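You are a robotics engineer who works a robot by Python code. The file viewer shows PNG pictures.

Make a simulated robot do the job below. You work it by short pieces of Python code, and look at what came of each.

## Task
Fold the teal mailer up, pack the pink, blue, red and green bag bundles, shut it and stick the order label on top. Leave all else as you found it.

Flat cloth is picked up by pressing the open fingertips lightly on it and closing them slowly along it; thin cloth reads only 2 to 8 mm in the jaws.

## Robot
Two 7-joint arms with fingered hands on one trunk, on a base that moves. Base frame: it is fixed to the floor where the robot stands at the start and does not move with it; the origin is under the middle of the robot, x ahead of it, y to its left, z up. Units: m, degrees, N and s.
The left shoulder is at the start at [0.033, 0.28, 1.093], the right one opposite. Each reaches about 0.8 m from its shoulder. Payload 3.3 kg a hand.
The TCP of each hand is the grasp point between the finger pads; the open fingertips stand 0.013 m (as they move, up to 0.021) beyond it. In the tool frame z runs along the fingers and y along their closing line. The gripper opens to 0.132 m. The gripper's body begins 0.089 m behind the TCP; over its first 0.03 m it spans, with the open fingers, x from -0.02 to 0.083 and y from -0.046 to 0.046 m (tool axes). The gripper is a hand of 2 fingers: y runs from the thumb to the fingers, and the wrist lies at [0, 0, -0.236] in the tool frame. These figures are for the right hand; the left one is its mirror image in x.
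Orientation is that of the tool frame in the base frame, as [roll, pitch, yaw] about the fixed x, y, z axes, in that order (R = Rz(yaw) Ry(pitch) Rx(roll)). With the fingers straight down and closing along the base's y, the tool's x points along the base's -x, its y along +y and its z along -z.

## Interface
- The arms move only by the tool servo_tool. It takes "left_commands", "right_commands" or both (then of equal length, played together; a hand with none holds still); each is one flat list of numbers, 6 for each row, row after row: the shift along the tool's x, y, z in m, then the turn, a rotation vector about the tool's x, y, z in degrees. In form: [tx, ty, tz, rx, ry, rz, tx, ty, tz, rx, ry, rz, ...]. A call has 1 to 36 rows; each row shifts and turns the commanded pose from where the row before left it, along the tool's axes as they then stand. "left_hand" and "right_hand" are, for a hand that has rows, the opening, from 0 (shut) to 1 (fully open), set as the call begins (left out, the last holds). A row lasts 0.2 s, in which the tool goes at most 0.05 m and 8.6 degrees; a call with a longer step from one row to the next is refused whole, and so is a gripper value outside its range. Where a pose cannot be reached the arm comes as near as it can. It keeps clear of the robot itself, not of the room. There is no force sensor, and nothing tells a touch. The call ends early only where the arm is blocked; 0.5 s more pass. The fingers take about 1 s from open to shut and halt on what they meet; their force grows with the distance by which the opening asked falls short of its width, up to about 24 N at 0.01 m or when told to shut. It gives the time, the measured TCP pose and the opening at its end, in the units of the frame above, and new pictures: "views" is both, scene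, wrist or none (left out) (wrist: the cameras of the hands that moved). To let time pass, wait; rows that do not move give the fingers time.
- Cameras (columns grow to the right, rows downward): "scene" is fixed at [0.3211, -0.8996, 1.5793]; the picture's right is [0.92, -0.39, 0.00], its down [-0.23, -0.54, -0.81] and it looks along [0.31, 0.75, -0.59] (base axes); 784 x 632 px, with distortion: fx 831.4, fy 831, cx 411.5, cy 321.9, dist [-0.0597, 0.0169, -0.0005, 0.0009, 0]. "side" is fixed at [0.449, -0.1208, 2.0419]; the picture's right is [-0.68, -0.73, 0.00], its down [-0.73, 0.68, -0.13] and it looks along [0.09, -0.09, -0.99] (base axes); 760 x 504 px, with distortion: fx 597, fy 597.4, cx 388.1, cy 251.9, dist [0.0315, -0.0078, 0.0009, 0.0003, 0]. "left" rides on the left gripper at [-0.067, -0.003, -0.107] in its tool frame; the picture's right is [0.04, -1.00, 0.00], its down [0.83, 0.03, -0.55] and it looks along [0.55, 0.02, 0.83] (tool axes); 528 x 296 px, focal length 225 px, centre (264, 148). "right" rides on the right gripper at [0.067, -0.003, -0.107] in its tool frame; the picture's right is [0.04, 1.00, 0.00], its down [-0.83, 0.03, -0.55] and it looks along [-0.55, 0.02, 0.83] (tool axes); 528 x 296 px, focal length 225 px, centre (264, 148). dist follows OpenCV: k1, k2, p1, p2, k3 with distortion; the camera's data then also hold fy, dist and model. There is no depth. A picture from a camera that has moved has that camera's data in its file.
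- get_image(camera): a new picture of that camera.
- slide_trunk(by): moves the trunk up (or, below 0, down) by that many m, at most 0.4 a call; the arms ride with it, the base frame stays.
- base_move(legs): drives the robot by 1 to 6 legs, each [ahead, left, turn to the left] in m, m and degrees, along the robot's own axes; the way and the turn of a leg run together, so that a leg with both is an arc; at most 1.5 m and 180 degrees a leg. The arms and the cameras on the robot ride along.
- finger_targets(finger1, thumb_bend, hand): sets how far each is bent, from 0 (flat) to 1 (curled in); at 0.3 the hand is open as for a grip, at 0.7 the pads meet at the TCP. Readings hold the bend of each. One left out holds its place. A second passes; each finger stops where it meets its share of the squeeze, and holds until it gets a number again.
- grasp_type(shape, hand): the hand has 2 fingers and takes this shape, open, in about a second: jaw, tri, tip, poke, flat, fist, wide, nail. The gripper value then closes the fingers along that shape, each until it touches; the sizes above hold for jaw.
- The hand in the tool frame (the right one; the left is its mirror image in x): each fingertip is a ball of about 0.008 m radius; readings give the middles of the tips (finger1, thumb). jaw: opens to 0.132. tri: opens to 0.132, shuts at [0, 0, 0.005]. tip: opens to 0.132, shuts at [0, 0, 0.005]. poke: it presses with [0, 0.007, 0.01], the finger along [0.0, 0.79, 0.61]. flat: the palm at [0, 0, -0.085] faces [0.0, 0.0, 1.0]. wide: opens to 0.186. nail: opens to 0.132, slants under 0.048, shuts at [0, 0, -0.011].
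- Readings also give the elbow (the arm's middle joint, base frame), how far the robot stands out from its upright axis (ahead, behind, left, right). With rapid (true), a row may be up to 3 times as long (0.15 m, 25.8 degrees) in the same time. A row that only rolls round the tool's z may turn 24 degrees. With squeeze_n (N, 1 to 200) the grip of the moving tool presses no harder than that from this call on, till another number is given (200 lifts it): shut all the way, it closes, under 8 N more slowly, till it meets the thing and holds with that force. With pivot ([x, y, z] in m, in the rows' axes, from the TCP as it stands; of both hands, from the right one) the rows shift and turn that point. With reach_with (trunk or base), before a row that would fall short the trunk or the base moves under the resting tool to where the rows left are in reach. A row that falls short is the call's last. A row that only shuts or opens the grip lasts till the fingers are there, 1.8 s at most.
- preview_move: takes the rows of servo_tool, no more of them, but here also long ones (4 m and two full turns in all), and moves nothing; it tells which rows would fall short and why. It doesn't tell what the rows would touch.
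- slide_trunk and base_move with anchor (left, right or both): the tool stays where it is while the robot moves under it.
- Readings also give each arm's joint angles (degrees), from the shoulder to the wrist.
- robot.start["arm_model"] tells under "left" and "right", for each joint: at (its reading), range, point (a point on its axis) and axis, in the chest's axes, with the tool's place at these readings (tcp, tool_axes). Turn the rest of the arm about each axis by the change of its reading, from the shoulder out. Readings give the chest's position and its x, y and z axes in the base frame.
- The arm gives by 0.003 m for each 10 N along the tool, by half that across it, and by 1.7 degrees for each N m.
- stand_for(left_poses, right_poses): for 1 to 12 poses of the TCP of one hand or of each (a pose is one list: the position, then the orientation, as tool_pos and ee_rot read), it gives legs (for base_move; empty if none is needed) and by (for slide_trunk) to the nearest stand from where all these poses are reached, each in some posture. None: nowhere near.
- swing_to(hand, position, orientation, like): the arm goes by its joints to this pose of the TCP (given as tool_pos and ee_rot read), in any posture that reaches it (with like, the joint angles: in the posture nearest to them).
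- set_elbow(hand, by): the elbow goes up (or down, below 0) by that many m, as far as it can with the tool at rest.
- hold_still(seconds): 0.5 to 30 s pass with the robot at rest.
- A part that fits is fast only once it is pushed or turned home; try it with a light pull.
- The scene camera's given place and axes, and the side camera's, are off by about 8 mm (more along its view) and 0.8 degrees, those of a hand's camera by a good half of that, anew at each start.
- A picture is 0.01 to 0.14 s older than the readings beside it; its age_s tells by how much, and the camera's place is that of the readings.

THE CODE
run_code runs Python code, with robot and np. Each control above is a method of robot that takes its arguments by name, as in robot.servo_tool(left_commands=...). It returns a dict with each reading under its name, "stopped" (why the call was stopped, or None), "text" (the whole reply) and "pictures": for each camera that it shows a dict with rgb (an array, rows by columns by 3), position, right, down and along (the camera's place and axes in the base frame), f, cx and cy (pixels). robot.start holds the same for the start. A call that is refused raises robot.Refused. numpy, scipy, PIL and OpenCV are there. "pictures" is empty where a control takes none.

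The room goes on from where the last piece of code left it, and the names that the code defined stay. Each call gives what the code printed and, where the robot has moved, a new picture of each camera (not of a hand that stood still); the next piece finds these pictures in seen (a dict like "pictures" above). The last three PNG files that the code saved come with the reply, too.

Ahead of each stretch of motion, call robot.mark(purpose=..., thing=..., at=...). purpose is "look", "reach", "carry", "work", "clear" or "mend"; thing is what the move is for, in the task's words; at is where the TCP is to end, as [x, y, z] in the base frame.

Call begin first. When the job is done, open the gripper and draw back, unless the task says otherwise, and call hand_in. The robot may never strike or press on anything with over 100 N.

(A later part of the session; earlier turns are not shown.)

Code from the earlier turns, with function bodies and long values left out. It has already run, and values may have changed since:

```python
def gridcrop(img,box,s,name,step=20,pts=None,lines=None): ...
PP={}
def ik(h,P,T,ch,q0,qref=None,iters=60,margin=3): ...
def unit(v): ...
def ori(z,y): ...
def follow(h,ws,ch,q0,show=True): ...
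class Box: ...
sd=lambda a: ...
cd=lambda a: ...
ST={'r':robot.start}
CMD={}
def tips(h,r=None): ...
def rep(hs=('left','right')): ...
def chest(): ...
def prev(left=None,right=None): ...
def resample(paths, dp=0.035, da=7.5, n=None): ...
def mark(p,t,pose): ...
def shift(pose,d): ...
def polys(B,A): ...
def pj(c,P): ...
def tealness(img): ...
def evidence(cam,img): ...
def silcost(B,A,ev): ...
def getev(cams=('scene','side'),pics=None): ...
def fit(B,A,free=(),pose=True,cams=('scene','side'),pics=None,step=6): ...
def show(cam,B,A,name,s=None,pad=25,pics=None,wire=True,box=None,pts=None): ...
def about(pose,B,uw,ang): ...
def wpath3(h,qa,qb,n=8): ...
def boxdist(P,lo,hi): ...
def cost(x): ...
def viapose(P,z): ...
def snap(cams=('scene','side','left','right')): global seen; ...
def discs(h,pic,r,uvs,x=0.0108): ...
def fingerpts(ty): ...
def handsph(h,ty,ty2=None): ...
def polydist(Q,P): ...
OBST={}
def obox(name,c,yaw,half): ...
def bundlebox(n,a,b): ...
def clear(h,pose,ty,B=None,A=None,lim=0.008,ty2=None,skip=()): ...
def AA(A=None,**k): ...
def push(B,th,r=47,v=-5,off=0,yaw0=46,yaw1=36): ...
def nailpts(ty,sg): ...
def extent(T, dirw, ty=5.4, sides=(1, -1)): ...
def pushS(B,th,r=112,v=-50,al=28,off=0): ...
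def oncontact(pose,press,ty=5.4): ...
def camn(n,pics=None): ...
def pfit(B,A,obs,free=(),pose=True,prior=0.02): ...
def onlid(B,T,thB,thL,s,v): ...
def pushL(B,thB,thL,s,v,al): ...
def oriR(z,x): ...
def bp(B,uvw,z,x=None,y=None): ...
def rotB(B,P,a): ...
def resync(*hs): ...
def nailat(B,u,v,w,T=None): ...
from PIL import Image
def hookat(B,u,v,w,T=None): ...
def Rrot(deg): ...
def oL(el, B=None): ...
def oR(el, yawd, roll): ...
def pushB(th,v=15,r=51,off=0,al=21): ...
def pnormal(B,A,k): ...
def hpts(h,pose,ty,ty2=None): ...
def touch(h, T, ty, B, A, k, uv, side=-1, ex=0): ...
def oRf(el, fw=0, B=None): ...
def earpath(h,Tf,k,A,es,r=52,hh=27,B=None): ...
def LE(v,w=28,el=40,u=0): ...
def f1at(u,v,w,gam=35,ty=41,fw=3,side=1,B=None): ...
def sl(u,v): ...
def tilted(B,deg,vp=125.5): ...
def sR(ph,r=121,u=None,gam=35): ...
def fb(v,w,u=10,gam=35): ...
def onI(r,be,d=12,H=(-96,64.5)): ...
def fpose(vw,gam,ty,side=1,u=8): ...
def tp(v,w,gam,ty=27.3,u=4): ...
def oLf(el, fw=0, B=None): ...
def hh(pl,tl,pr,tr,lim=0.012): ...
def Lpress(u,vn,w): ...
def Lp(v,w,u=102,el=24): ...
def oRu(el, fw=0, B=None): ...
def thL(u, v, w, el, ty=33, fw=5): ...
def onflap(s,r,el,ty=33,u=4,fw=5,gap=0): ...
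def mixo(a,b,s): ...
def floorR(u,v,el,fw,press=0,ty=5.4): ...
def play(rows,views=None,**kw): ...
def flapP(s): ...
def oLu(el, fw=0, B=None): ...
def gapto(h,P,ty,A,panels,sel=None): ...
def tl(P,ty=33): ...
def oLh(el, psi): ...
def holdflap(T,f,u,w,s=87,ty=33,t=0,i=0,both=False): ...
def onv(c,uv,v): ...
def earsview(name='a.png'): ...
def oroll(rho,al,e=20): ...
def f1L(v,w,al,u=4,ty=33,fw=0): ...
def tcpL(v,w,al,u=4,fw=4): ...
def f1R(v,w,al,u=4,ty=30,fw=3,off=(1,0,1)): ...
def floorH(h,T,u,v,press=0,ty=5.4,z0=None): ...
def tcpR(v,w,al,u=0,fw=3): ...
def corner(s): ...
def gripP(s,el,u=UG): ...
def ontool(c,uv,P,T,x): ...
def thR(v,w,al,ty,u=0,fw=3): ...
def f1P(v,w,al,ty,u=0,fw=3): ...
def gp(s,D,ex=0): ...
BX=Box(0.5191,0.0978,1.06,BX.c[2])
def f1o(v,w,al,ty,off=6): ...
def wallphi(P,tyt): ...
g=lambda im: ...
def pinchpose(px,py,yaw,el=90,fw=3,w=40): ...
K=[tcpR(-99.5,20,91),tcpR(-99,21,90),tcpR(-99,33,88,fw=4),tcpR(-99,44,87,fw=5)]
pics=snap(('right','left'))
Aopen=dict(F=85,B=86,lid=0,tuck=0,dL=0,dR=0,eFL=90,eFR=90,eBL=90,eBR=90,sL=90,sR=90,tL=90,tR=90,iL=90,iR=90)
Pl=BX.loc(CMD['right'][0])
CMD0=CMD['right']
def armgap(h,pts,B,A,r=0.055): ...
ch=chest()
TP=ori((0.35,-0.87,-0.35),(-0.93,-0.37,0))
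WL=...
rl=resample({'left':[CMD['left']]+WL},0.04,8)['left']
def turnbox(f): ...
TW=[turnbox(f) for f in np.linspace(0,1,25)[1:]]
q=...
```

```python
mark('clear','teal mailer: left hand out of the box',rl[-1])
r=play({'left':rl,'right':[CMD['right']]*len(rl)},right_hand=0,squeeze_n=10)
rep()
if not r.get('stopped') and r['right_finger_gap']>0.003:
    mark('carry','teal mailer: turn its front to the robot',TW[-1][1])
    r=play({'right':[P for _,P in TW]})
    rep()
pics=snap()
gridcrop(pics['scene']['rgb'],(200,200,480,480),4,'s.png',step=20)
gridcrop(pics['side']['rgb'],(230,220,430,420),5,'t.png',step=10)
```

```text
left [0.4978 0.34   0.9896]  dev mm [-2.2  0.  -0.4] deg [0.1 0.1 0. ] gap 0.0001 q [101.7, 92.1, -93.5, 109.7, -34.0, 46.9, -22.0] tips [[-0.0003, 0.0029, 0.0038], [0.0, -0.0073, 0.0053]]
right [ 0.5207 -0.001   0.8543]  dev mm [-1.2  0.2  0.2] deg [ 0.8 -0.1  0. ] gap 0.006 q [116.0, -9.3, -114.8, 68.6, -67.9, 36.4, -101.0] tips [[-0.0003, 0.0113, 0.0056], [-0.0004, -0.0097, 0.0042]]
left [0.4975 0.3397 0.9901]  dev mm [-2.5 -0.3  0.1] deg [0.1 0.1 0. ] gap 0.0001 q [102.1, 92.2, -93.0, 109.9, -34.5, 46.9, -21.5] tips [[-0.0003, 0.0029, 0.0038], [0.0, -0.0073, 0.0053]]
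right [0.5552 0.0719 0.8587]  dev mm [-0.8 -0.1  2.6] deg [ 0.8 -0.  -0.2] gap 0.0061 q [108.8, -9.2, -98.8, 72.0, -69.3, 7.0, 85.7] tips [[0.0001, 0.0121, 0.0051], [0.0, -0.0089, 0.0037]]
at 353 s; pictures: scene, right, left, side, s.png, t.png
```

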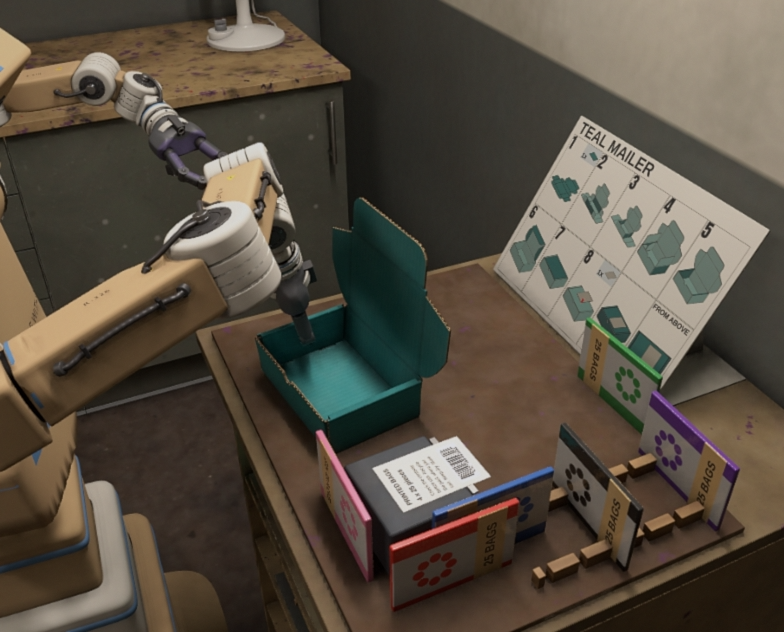

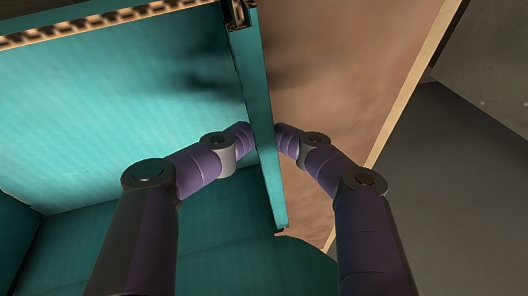

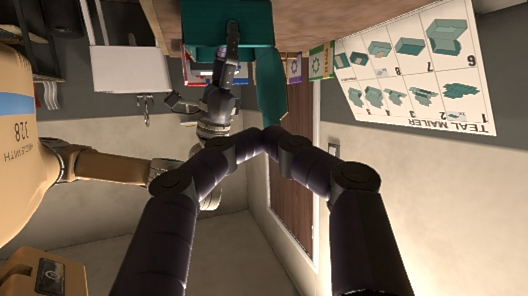

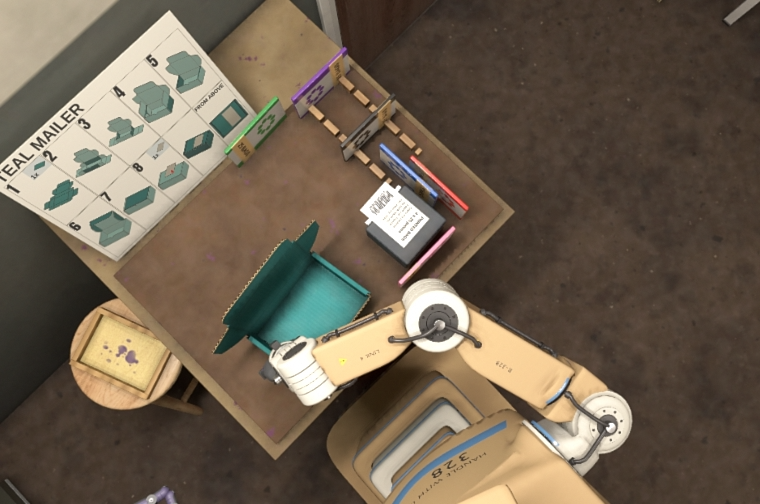

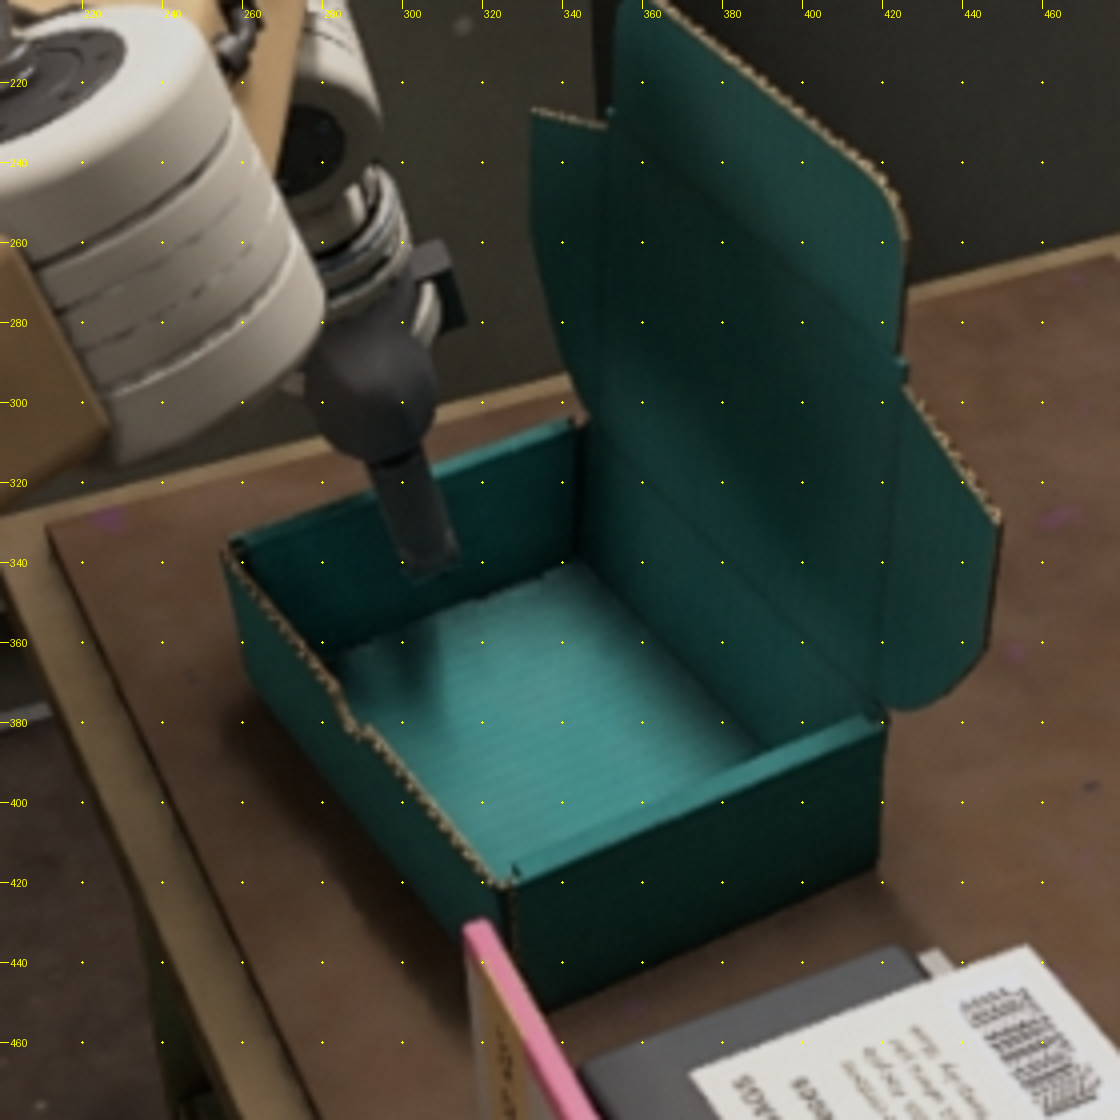

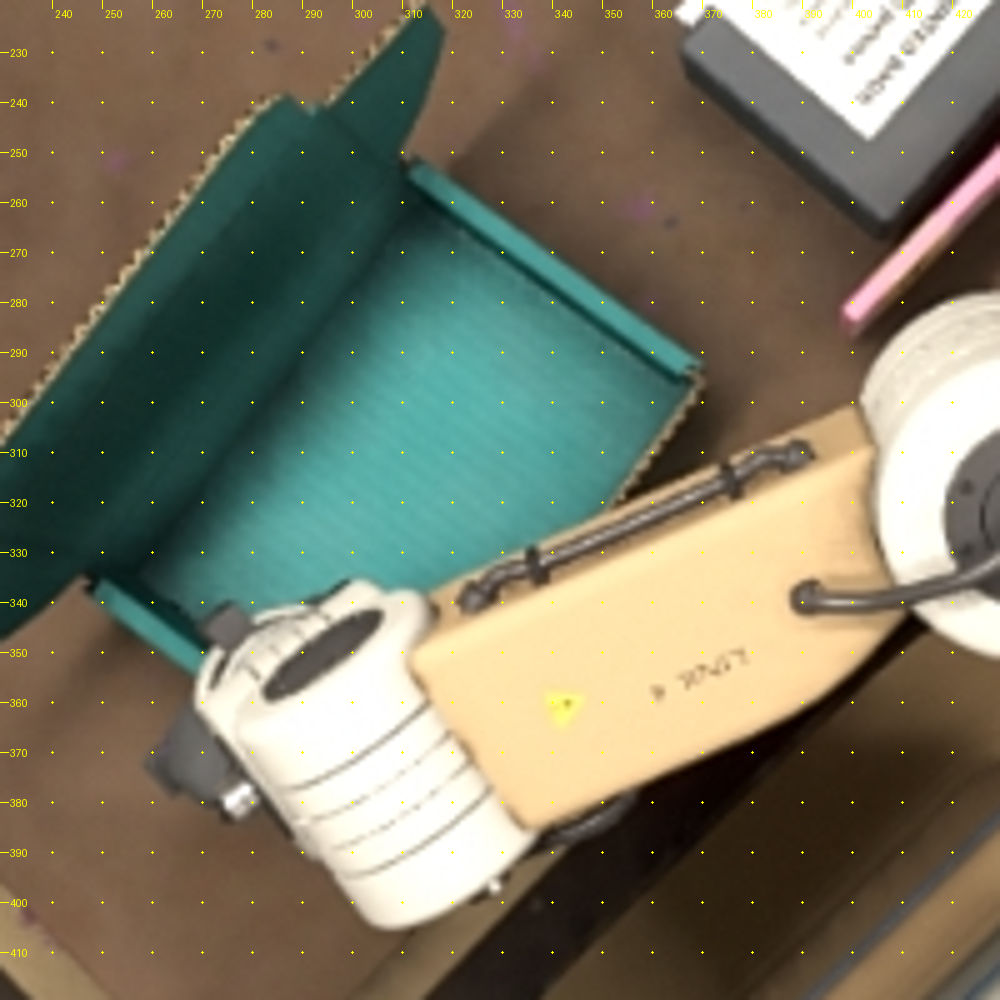

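```python
obs=[('scene','F',132,-100.5,(256,337)),('scene','F',132,100.5,(325.5,420.5)),('scene','dR',-242,-146.5,(332.5,227)),('scene','dL',-242,146.5,(449,328.5)),
('scene','sL',-71,167,(421,381)),('scene','sL',-71,103,(418.5,416)),('scene','lid',-267,92.5,(425.5,290)),('scene','lid',-267,-92.5,(351.5,227)),
('side','sL',-71,167,(312,251)),('side','F',132,100.5,(369.5,294)),('side','dL',-242,146.5,(315,220.5)),('side','sR',-71,-167,(247,337))]
BX,Aopen=pfit(Box(0.57,-0.027,-170,BX.c[2]),Aopen,obs,free=('F','B','lid'))
print([BX.loc(p).round(1) for p in tips('right')])
show('scene',BX,Aopen,'s.png');show('side',BX,Aopen,'t.png');show('right',BX,Aopen,'r.png')
print({k:np.round(v,4).tolist() for k,v in PP.items()} if isinstance(PP,dict) else PP)
print({k:(np.round(c,4).tolist(),np.round(hf,4).tolist()) for k,(c,R,hf) in OBST.items()})
```

```text
box [ 0.5731 -0.0244] -169.27 {'F': 87.1, 'B': 86.0, 'lid': -1.2} res [ 1.3  2.  -0.7 -1.2  0.1  2.  -0.6 -0.6 -1.4 -1.   0.7 -0.3 -0.  -0.   0.2  2.  -0.2  0.2 -0.2  0.9 -1.1 -0.5  0.4 -1.1]
[array([  -3.8, -110.4,   46.4]), array([  0.4, -90. ,  43.1])]
{'slotFL': [0.7779, 0.0717, 0.8101], 'slotBL': [0.7053, 0.0748, 0.8101], 'slotFR': [0.7695, -0.1222, 0.8101], 'slotBR': [0.6968, -0.1193, 0.8101], 'cFL': [0.813, 0.074, 0.8101], 'cBL': [0.6703, 0.0799, 0.8101], 'cFR': [0.8038, -0.1275, 0.81], 'cBR': [0.6622, -0.1218, 0.8101], 'inLF': [0.8111, 0.2078, 0.8101], 'inLB': [0.6839, 0.2126, 0.8101], 'inRF': [0.7898, -0.2611, 0.8101], 'dustL': [0.5016, 0.1325, 0.8101], 'dustR': [0.4897, -0.1607, 0.8101], 'lidL': [0.4744, 0.0806, 0.8101], 'lidR': [0.4657, -0.1052, 0.8101], 'earFL': [0.8592, 0.136, 0.8101], 'earFR': [0.8443, -0.1944, 0.8101], 'earBL': [0.6297, 0.1454, 0.8101], 'lab1': [0.6573, -0.2357, 0.8827], 'lab2': [0.6647, -0.3122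, 0.8835], 'lab3': [0.5434, -0.2479, 0.8829], 'lab4': [0.5519, -0.3245, 0.8842], 'matBL': [0.4374, 0.2152, 0.7858], 'pinkL': [0.498, -0.1925, 0.9099], 'pinkR': [0.5046, -0.3426, 0.9118], 'redB': [0.5132, -0.386, 0.9143], 'redF': [0.6623, -0.377, 0.9123], 'blueB': [0.5717, -0.3598, 0.9127], 'blueF': [0.7208, -0.3504, 0.9113], 'greenL': [0.9146, -0.1196, 0.9105], 'greenR': [0.9278, -0.2664, 0.913], 'purpL': [0.9058, -0.2856, 0.9108], 'purpR': [0.9105, -0.4327, 0.9154], 'blkL': [0.7696, -0.292, 0.912], 'blkR': [0.7768, -0.439, 0.912]}
{'table': ([0.781, -0.1125, 0.4], [0.35, 0.351, 0.4]), 'mat': ([0.691, -0.124, 0.804], [0.24, 0.332, 0.0045]), 'printer': ([0.574, -0.283, 0.845], [0.054, 0.059, 0.038]), 'pink': ([0.5013, -0.2675, 0.861], [0.076, 0.0045, 0.0525]), 'red': ([0.5877, -0.3815, 0.861], [0.076, 0.0045, 0.0525]), 'blue': ([0.6463, -0.3551, 0.861], [0.076, 0.0045, 0.0525]), 'green': ([0.9212, -0.193, 0.861], [0.076, 0.0045, 0.0525]), 'purple': ([0.9081, -0.3592, 0.861], [0.076, 0.0045, 0.0525]), 'black': ([0.7732, -0.3655, 0.861], [0.076, 0.0045, 0.0525])}
at 353 s; pictures: s.png, t.png, r.png
```

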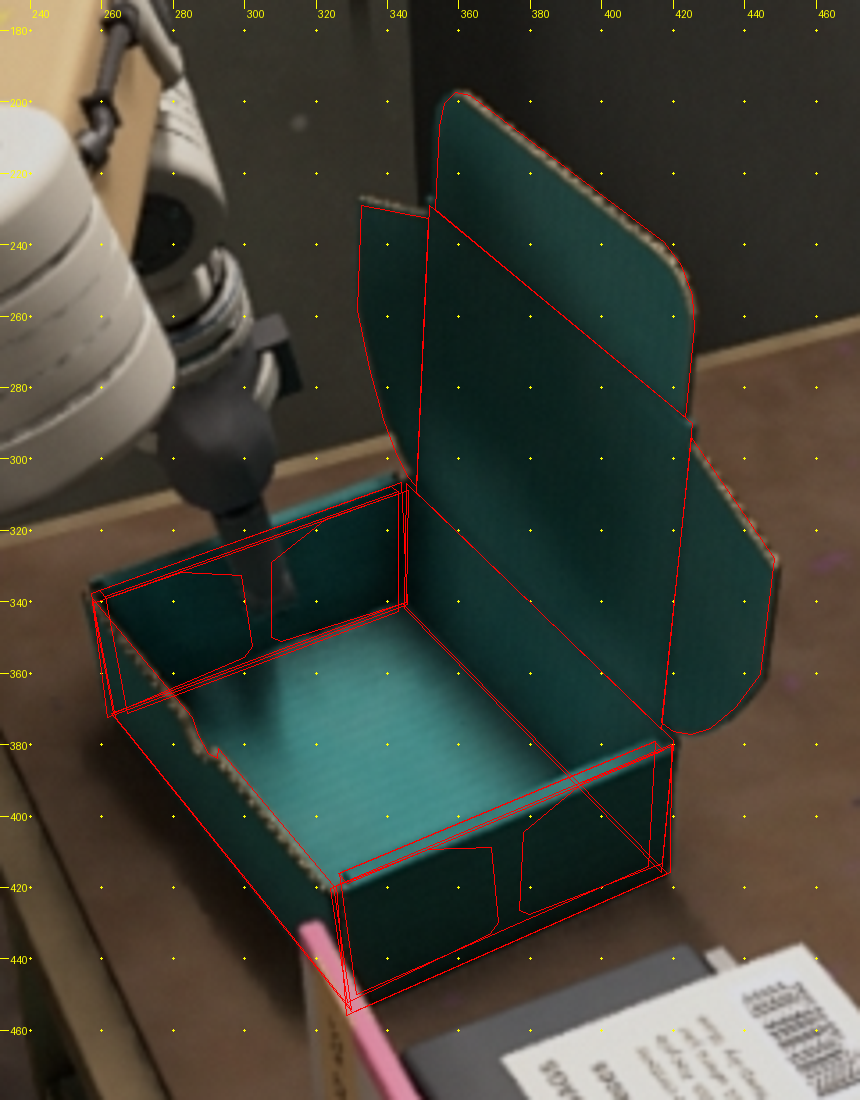

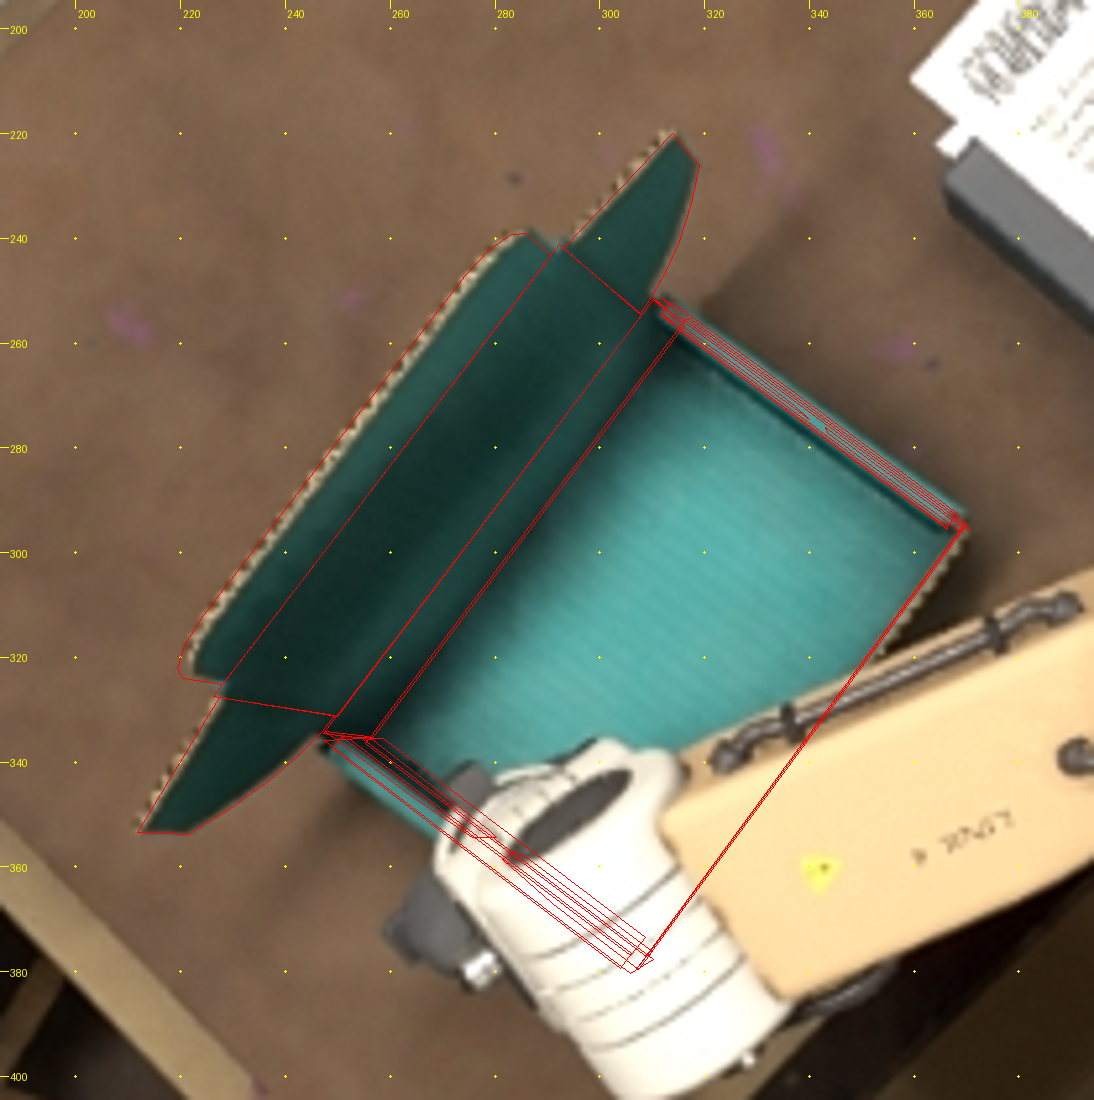

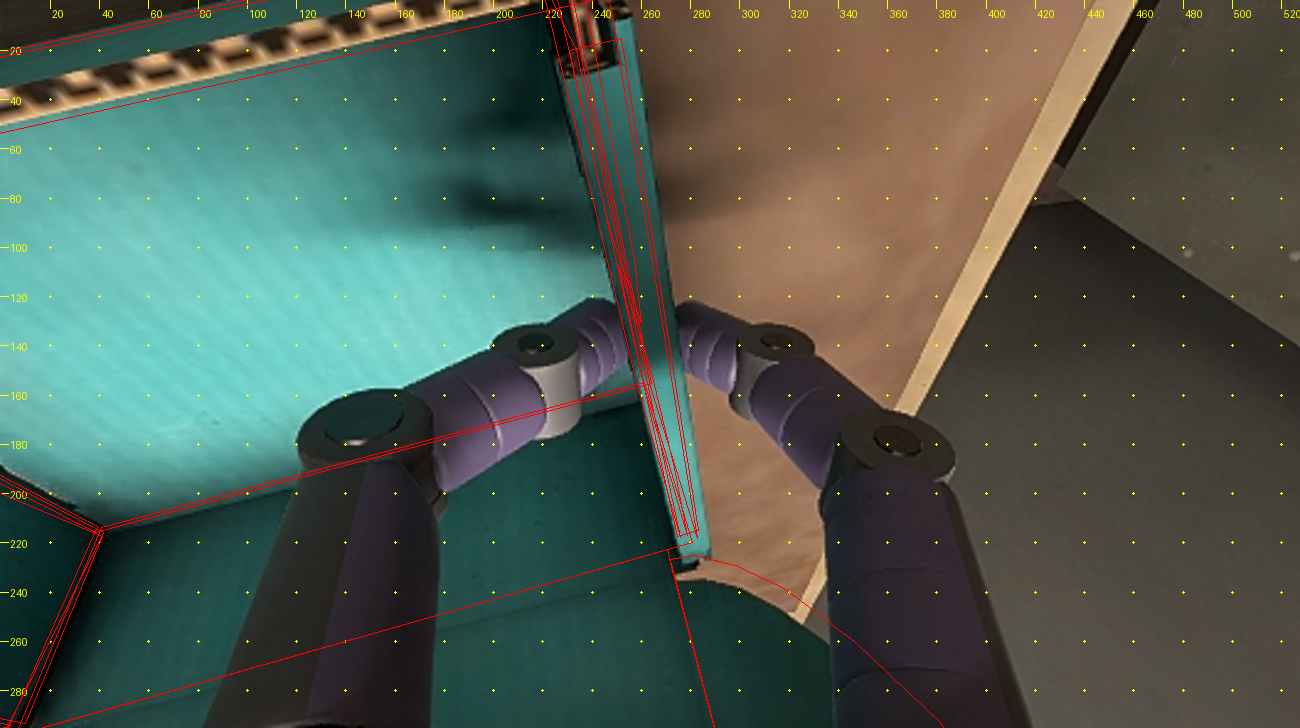

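```python
BX=Box(0.5731,-0.0255,-169.3,BX.c[2]);Aopen.update(F=86,B=86,lid=-1)
def oXZ(z,x):
    z=unit(np.array(z,float));x=np.array(x,float);x=unit(x-z*(x@z));return np.column_stack([x,np.cross(z,x),z])
def oPl(tH,B=None):
    B=B or BX;return oXZ(B.d(-sd(tH),0,-cd(tH)),B.d(0,1,0))
def plc(tH,tB,ub,v,wb,L=90):
    T=oPl(tH);return (BX.p(ub+L*sd(tB),v,wb+4.5*sd(tB)+L*cd(tB))-T@np.array([0,0,0.005]),T)
def bundpts(P,G,cB,RB):
    # corners of a bundle gripped at pose G, when the hand is at P
    C=np.array([[a*0.075,b*0.0045,c*0.0525] for a in np.linspace(-1,1,7) for b in(-1,1) for c in np.linspace(-1,1,5)])@RB.T+cB
    return P[0]+(C-G[0])@G[1]@P[1].T
def bgap(Q,skip=()):
    out={}
    for k,Pn in polys(BX,Aopen).items():
        if k[0]!='e': out[k]=polydist(Q,Pn).min()
    for k,(c,R,hf) in OBST.items():
        if k not in skip and k not in('table','mat'): out[k]=np.linalg.norm(np.maximum(np.abs((Q-c)@R)-hf,0),axis=1).min()
    return {k:int(v*1000) for k,v in out.items() if v<0.012}
cB,RB,_=OBST['pink'];ax_=unit(PP['pinkR']-PP['pinkL']);ax_[2]=0
Gp=(np.array([0.5013,-0.2675,0.9015]),oXZ((0,0,-1),ax_))
Pd=shift(CMD['right'],np.array([0,0,-0.005]))
up1=shift(Pd,np.array([0,-0.003,0.048]))
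WA=[up1,(np.array([0.535,-0.02,0.945]),mixo(Pd[1],Gp[1],0.3)),(np.array([0.505,-0.22,0.958]),mixo(Pd[1],Gp[1],0.92)),shift(Gp,np.array([0,0,0.04]))]
rA=[Pd,Pd]+resample({'right':[Pd]+WA},0.04,8)['right']
rA2=[shift(Gp,np.array([0,0,0.018])),Gp]
for P in rA[2:]+rA2:
    c=clear('right',P,25,BX,Aopen,lim=0.006)
    if c: print(np.round(P[0],3),c)
WB=[shift(Gp,np.array([-0.002,0,0.045])),shift(Gp,np.array([-0.004,0.01,0.088])),plc(14,14,-5,110,84),plc(27,27,-46,12,76),plc(30,30,-56,0,40),plc(30,30,-58,0,0.5)]
rB=resample({'right':[Gp]+WB},[0.025,0.035,0.042,0.04,0.03,0.018],7)['right']
rC=[plc(30,38,-58,0,0),plc(30,46,-58,0,0),plc(30,53,-58,0,0)]
for P in rB+rC:
    c=clear('right',P,12.5,BX,Aopen,lim=0.008,skip=('pink',));b=bgap(bundpts(P,Gp,cB,RB),('pink',)) if not any(P is x for x in rC) else {}
    if c or b: print(np.round(P[0],3),c,b)
Pe=rC[-1]
rD=[Pe,shift(Pe,BX.d(0.009,0,0.009)),shift(Pe,BX.d(0.022,0,0.024))]
for P in rD: print('out',clear('right',P,22,BX,Aopen,lim=0.012))
follow('right',[rA[0],rA[6],Gp,WB[2],WB[-1],rD[-1]],chest(),ST['r']['right_joint angles']);print(len(rA),len(rB))
```

```text
[ 0.501 -0.268  0.902] ['printer/ttip 5']
[ 0.5   -0.268  0.926] [] {'printer': 11}
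[ 0.582 -0.024  0.93 ] [] {'B': 11}
[ 0.583 -0.024  0.912] [] {'B': 9}
[ 0.583 -0.024  0.895] [] {'base': 2, 'B': 7}
out ['F/fmid 6']
out ['F/fmid 8']
out []
    0 [0.556 0.072 0.851] [ 110.  -10. -103.   72.  -67.    9.   87.] err 0.0000 elbow [ 0.42 -0.18  1.16]
    1 [ 0.535 -0.02   0.945] [ 129.    6. -108.   88.  -64.   30.   61.] err 0.0000 elbow [ 0.39 -0.26  1.25]
    2 [ 0.501 -0.268  0.902] [ 133.   36. -123.  107.  -73.   27.  -26.] err 0.0000 elbow [ 0.35 -0.41  1.24]
    3 [ 0.576 -0.137  0.987] [ 138.   15. -116.   91.  -69.   30.  -25.] err 0.0000 elbow [ 0.36 -0.31  1.28]
    4 [ 0.583 -0.024  0.895] [ 123.    2. -110.  100.  -65.   -5.   -2.] err 0.0000 elbow [ 0.41 -0.24  1.22]
    5 [ 0.535 -0.033  0.896] [ 127.    3. -109.  114.  -66.   -6.   10.] err 0.0000 elbow [ 0.39 -0.24  1.24]
16 13
at 353 s; pictures: none, as the robot has not moved
```

```python
pv=prev(right=rA+rA2)
if 'every row' in pv['text']:
    mark('clear','teal mailer: set it down and let go',Pd)
    r=play({'right':[Pd]})
    mark('reach','pink bag bundle',Gp)
    r=play({'right':rA[1:]+rA2},right_hand=0.25)
    rep(('right',))
    pics=snap()
    Image.fromarray(pics['right']['rgb']).resize((1056,592),Image.LANCZOS).save('r.png')
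    show('scene',BX,Aopen,'s.png');show('side',BX,Aopen,'t.png')
```

```text
every row is in reach
right fingertips at the last pose, as now bent (base frame): [[0.488, -0.268, 0.893], [0.509, -0.267, 0.894]]
right [ 0.4999 -0.2679  0.8987]  dev mm [-1.4 -0.4 -2.8] deg [ 0.7 -0.1 -0. ] gap 0.0323 q [135.1, 35.4, -126.6, 108.7, -68.9, 27.9, -24.5] tips [[-0.0005, 0.025, 0.0049], [-0.0001, -0.0256, 0.0058]]
at 358 s; pictures: scene, right, side, r.png, s.png, t.png
```

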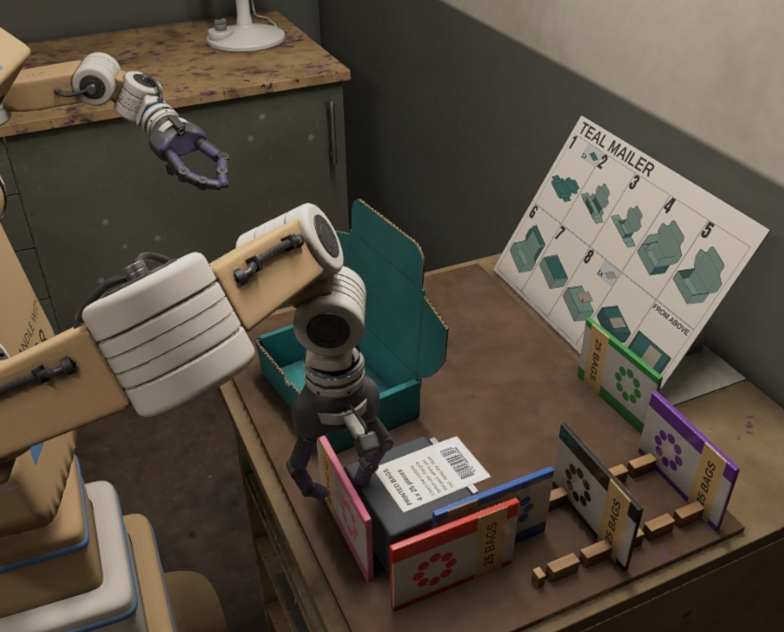

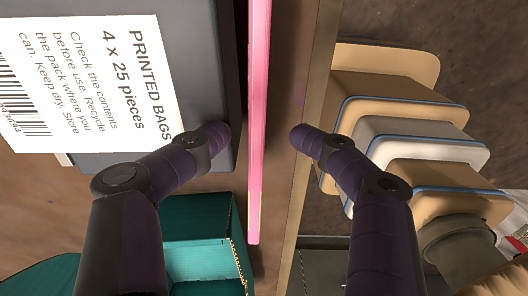

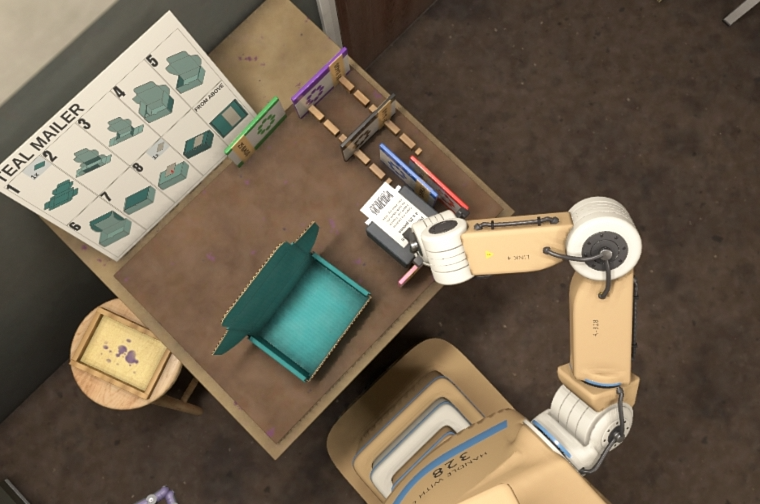

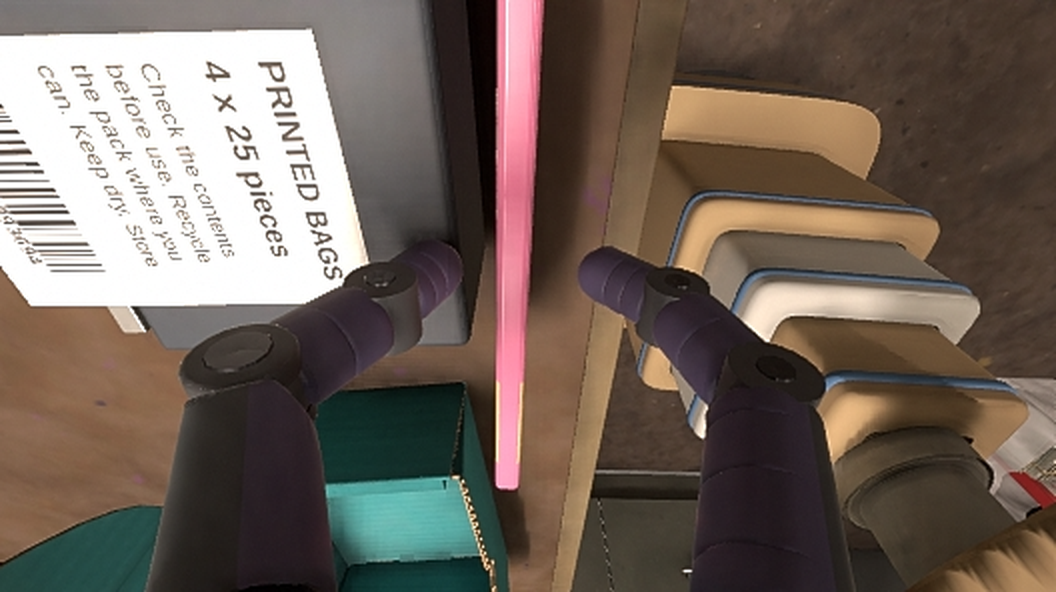

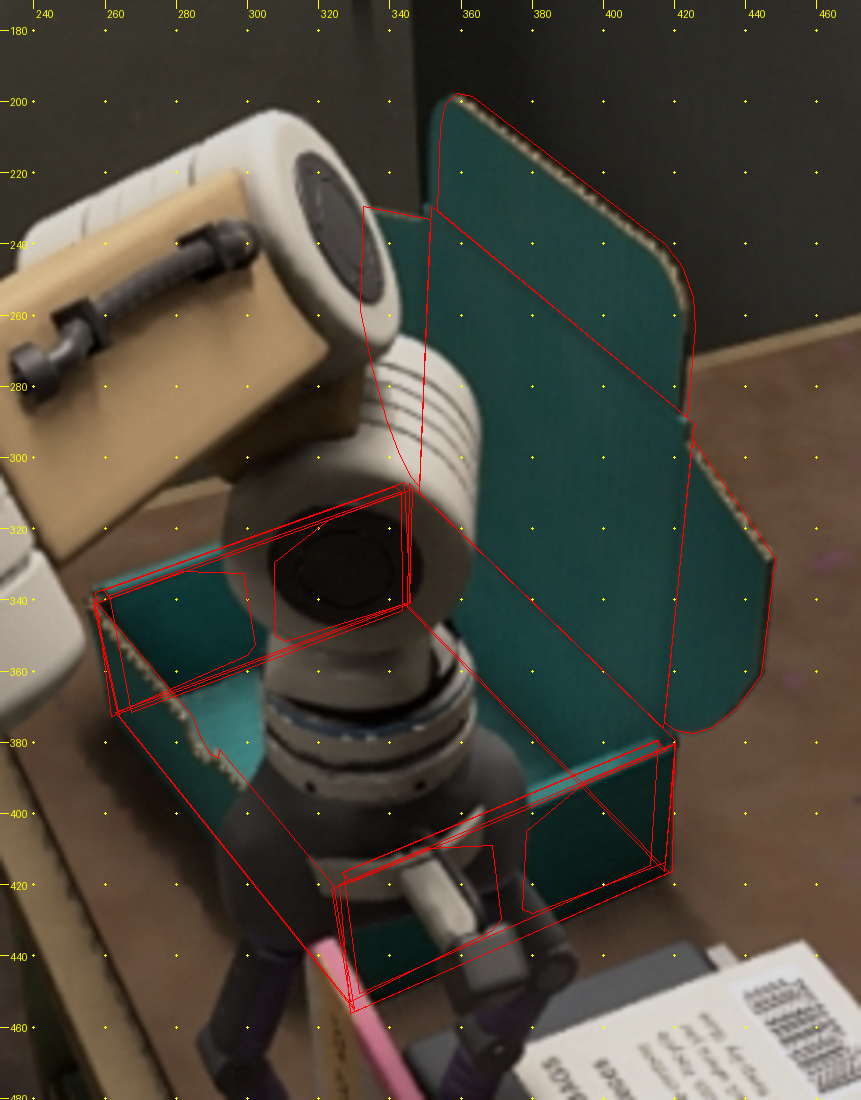

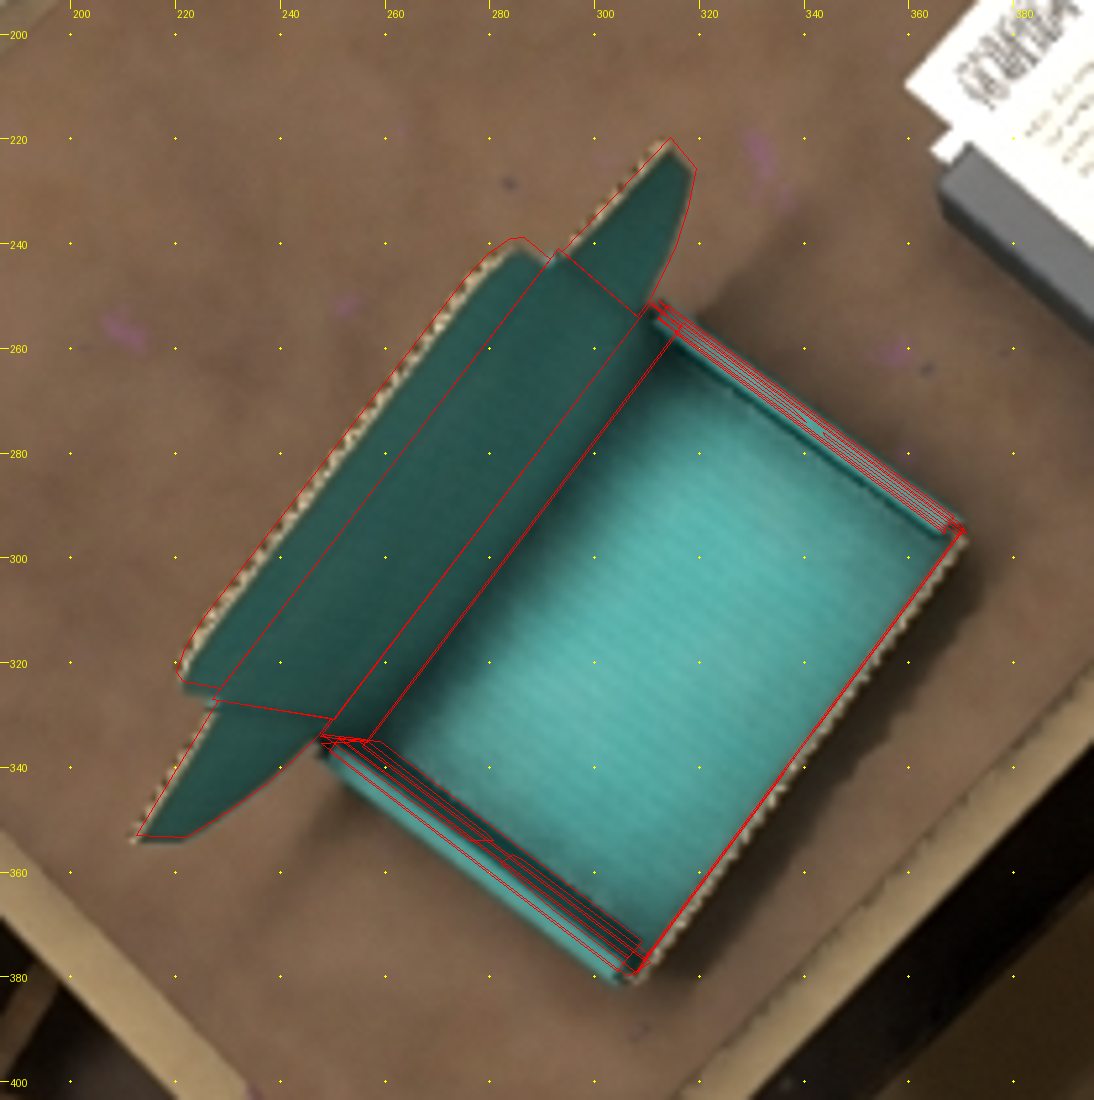

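```python
obs=[('scene','F',132,-100.5,(255.5,340.5)),('scene','dL',-242,146.5,(447.5,328.5)),
('scene','sL',-71,167,(420,381)),('scene','sL',-71,103,(418.5,416)),('scene','lid',-267,92.5,(424.5,290)),('scene','lid',-267,-92.5,(350,230)),
('side','sL',-71,167,(312,252)),('side','F',132,100.5,(370.5,296)),('side','F',132,-100.5,(307.5,381)),('side','dL',-242,146.5,(314.5,221.5)),('side','sR',-71,-167,(247,338)),('side','dR',-242,-146.5,(211.5,354))]
BX,Aopen=pfit(BX,Aopen,obs,free=('F','B','lid'))
def carryin(G,pre,wb=0,v=0,tH=30,ub=-58):
    W=pre+[plc(14,14,-5,110+v,84),plc(tH-3,tH-3,-46,12+v,76),plc(tH,tH,ub+2,v,40+wb*0.6),plc(tH,tH,ub,v,wb+0.5)]
    dp=[0.025]+[0.04]*(len(W)-4)+[0.04,0.03,0.018]
    return resample({'right':[G]+W},dp,7)['right']
rB=carryin(Gp,[shift(Gp,np.array([-0.002,0,0.045])),shift(Gp,np.array([-0.004,0.01,0.088]))])
pv=prev(right=rB)
if 'every row' in pv['text']:
    r=play({'right':[Gp]*2},right_hand=0,squeeze_n=12)
    rep(('right',))
    if 0.003<r['right_finger_gap']<0.014:
        mark('carry','pink bag bundle',rB[-1])
        r=play({'right':rB})
        rep(('right',))
    pics=snap()
    Image.fromarray(np.vstack([pics['right']['rgb'],pics['left']['rgb']])).resize((1056,1184),Image.LANCZOS).save('r.png')
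    show('side',BX,Aopen,'t.png',wire=False)
```

```text
box [ 0.5721 -0.0242] -169.24 {'F': 85.2, 'B': 82.4, 'lid': 4.6} res [-0.2 -0.9 -0.  -0.4 -1.1 -1.  -0.  -0.3 -0.5  0.3  0.2 -0.7 -0.  -0.4 -0.1 -0.   0.4 -0.2 -0.3 -1.   0.7 -1.6  0.7  0.1]
every row is in reach
right fingertips at the last pose, as now bent (base frame): [[0.563, -0.026, 0.878], [0.605, -0.018, 0.903]]
right [ 0.4982 -0.2676  0.8978]  dev mm [-3.1 -0.1 -3.7] deg [ 0.7 -0.1 -0. ] gap 0.0023 q [135.0, 35.4, -126.7, 108.5, -68.9, 27.8, -24.5] tips [[-0.0002, 0.0094, 0.0049], [-0.0001, -0.0101, 0.005]]
at 360 s; pictures: scene, right, side, r.png, t.png
```

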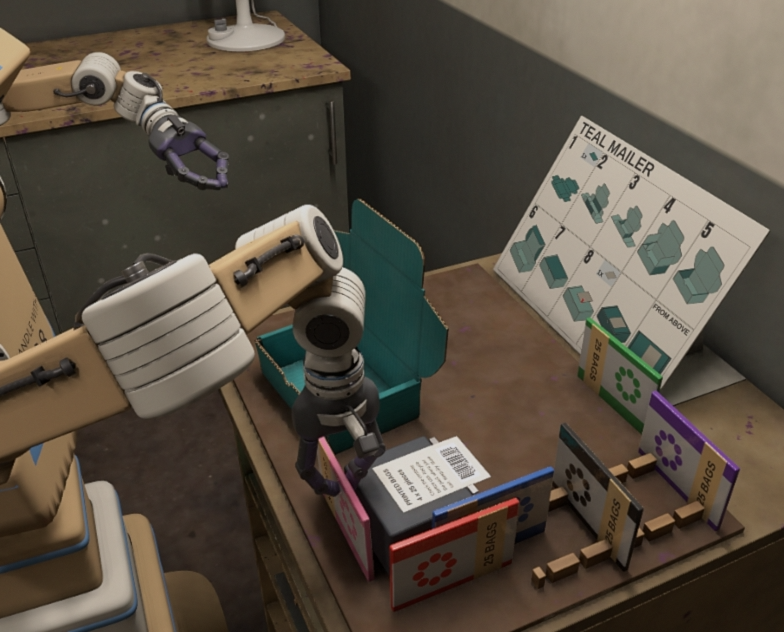

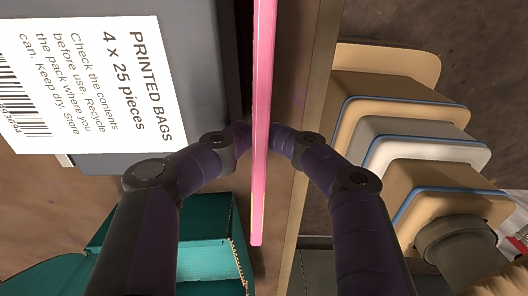

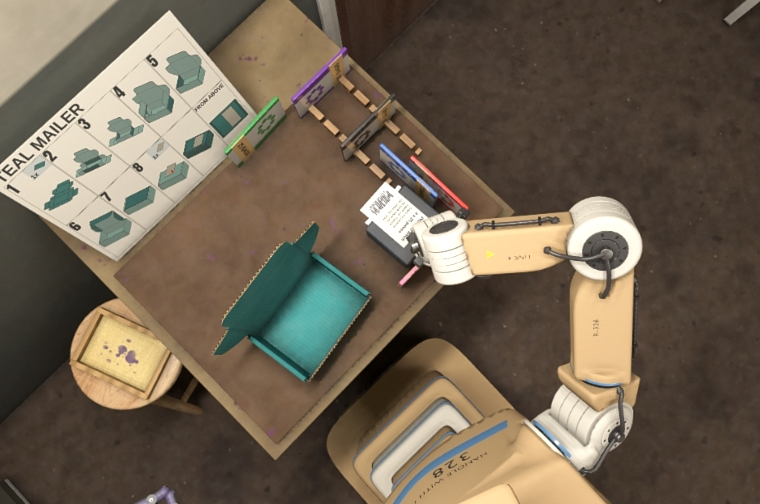

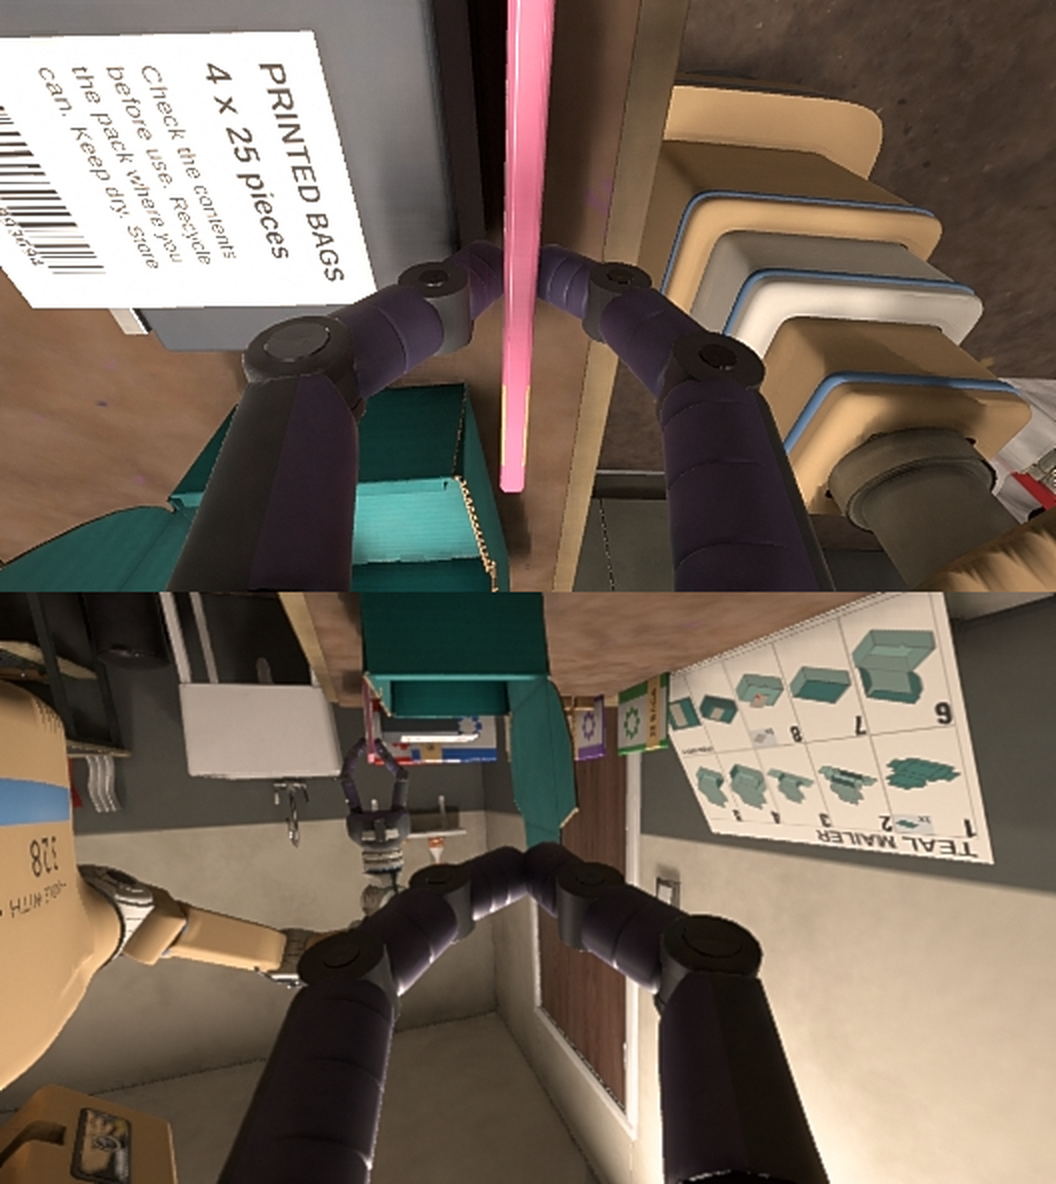

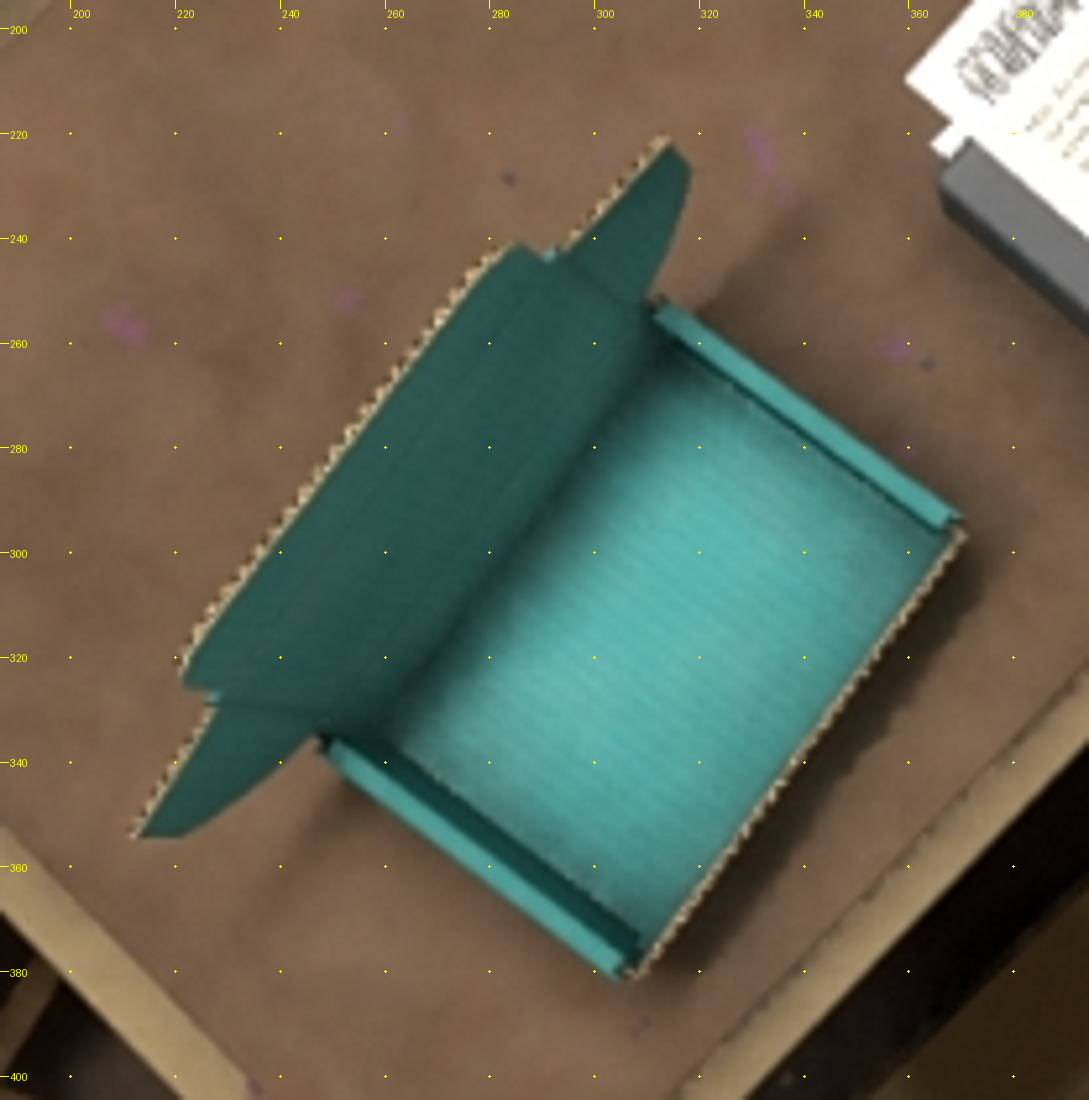

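```python
Aopen.update(F=85.5,B=85,lid=0.5)
LG=85
def plc(tH,tB,ub,v,wb):
    T=oPl(tH);return (BX.p(ub+LG*sd(tB),v,wb+3.5*sd(tB)+LG*cd(tB))-T@np.array([0,0,0.005]),T)
rB=carryin(Gp,[shift(Gp,np.array([-0.001,0,0.045])),shift(Gp,np.array([-0.003,0.01,0.088]))],wb=1)
mark('carry','pink bag bundle',rB[-1])
r=play({'right':rB})
rep(('right',))
pics=snap()
Image.fromarray(np.vstack([pics['right']['rgb'],pics['left']['rgb']])).resize((1056,1184),Image.LANCZOS).save('r.png')
show('scene',BX,Aopen,'s.png',wire=False)
```

```text
right [ 0.5831 -0.0231  0.8912]  dev mm [-1.8 -1.4 -0.1] deg [ 0.7  0.3 -0.2] gap 0.0024 q [127.2, -0.3, -117.0, 101.1, -56.9, -2.2, 1.3] tips [[-0.0002, 0.0094, 0.0049], [-0.0001, -0.0101, 0.005]]
at 364 s; pictures: scene, right, side, r.png, s.png
```

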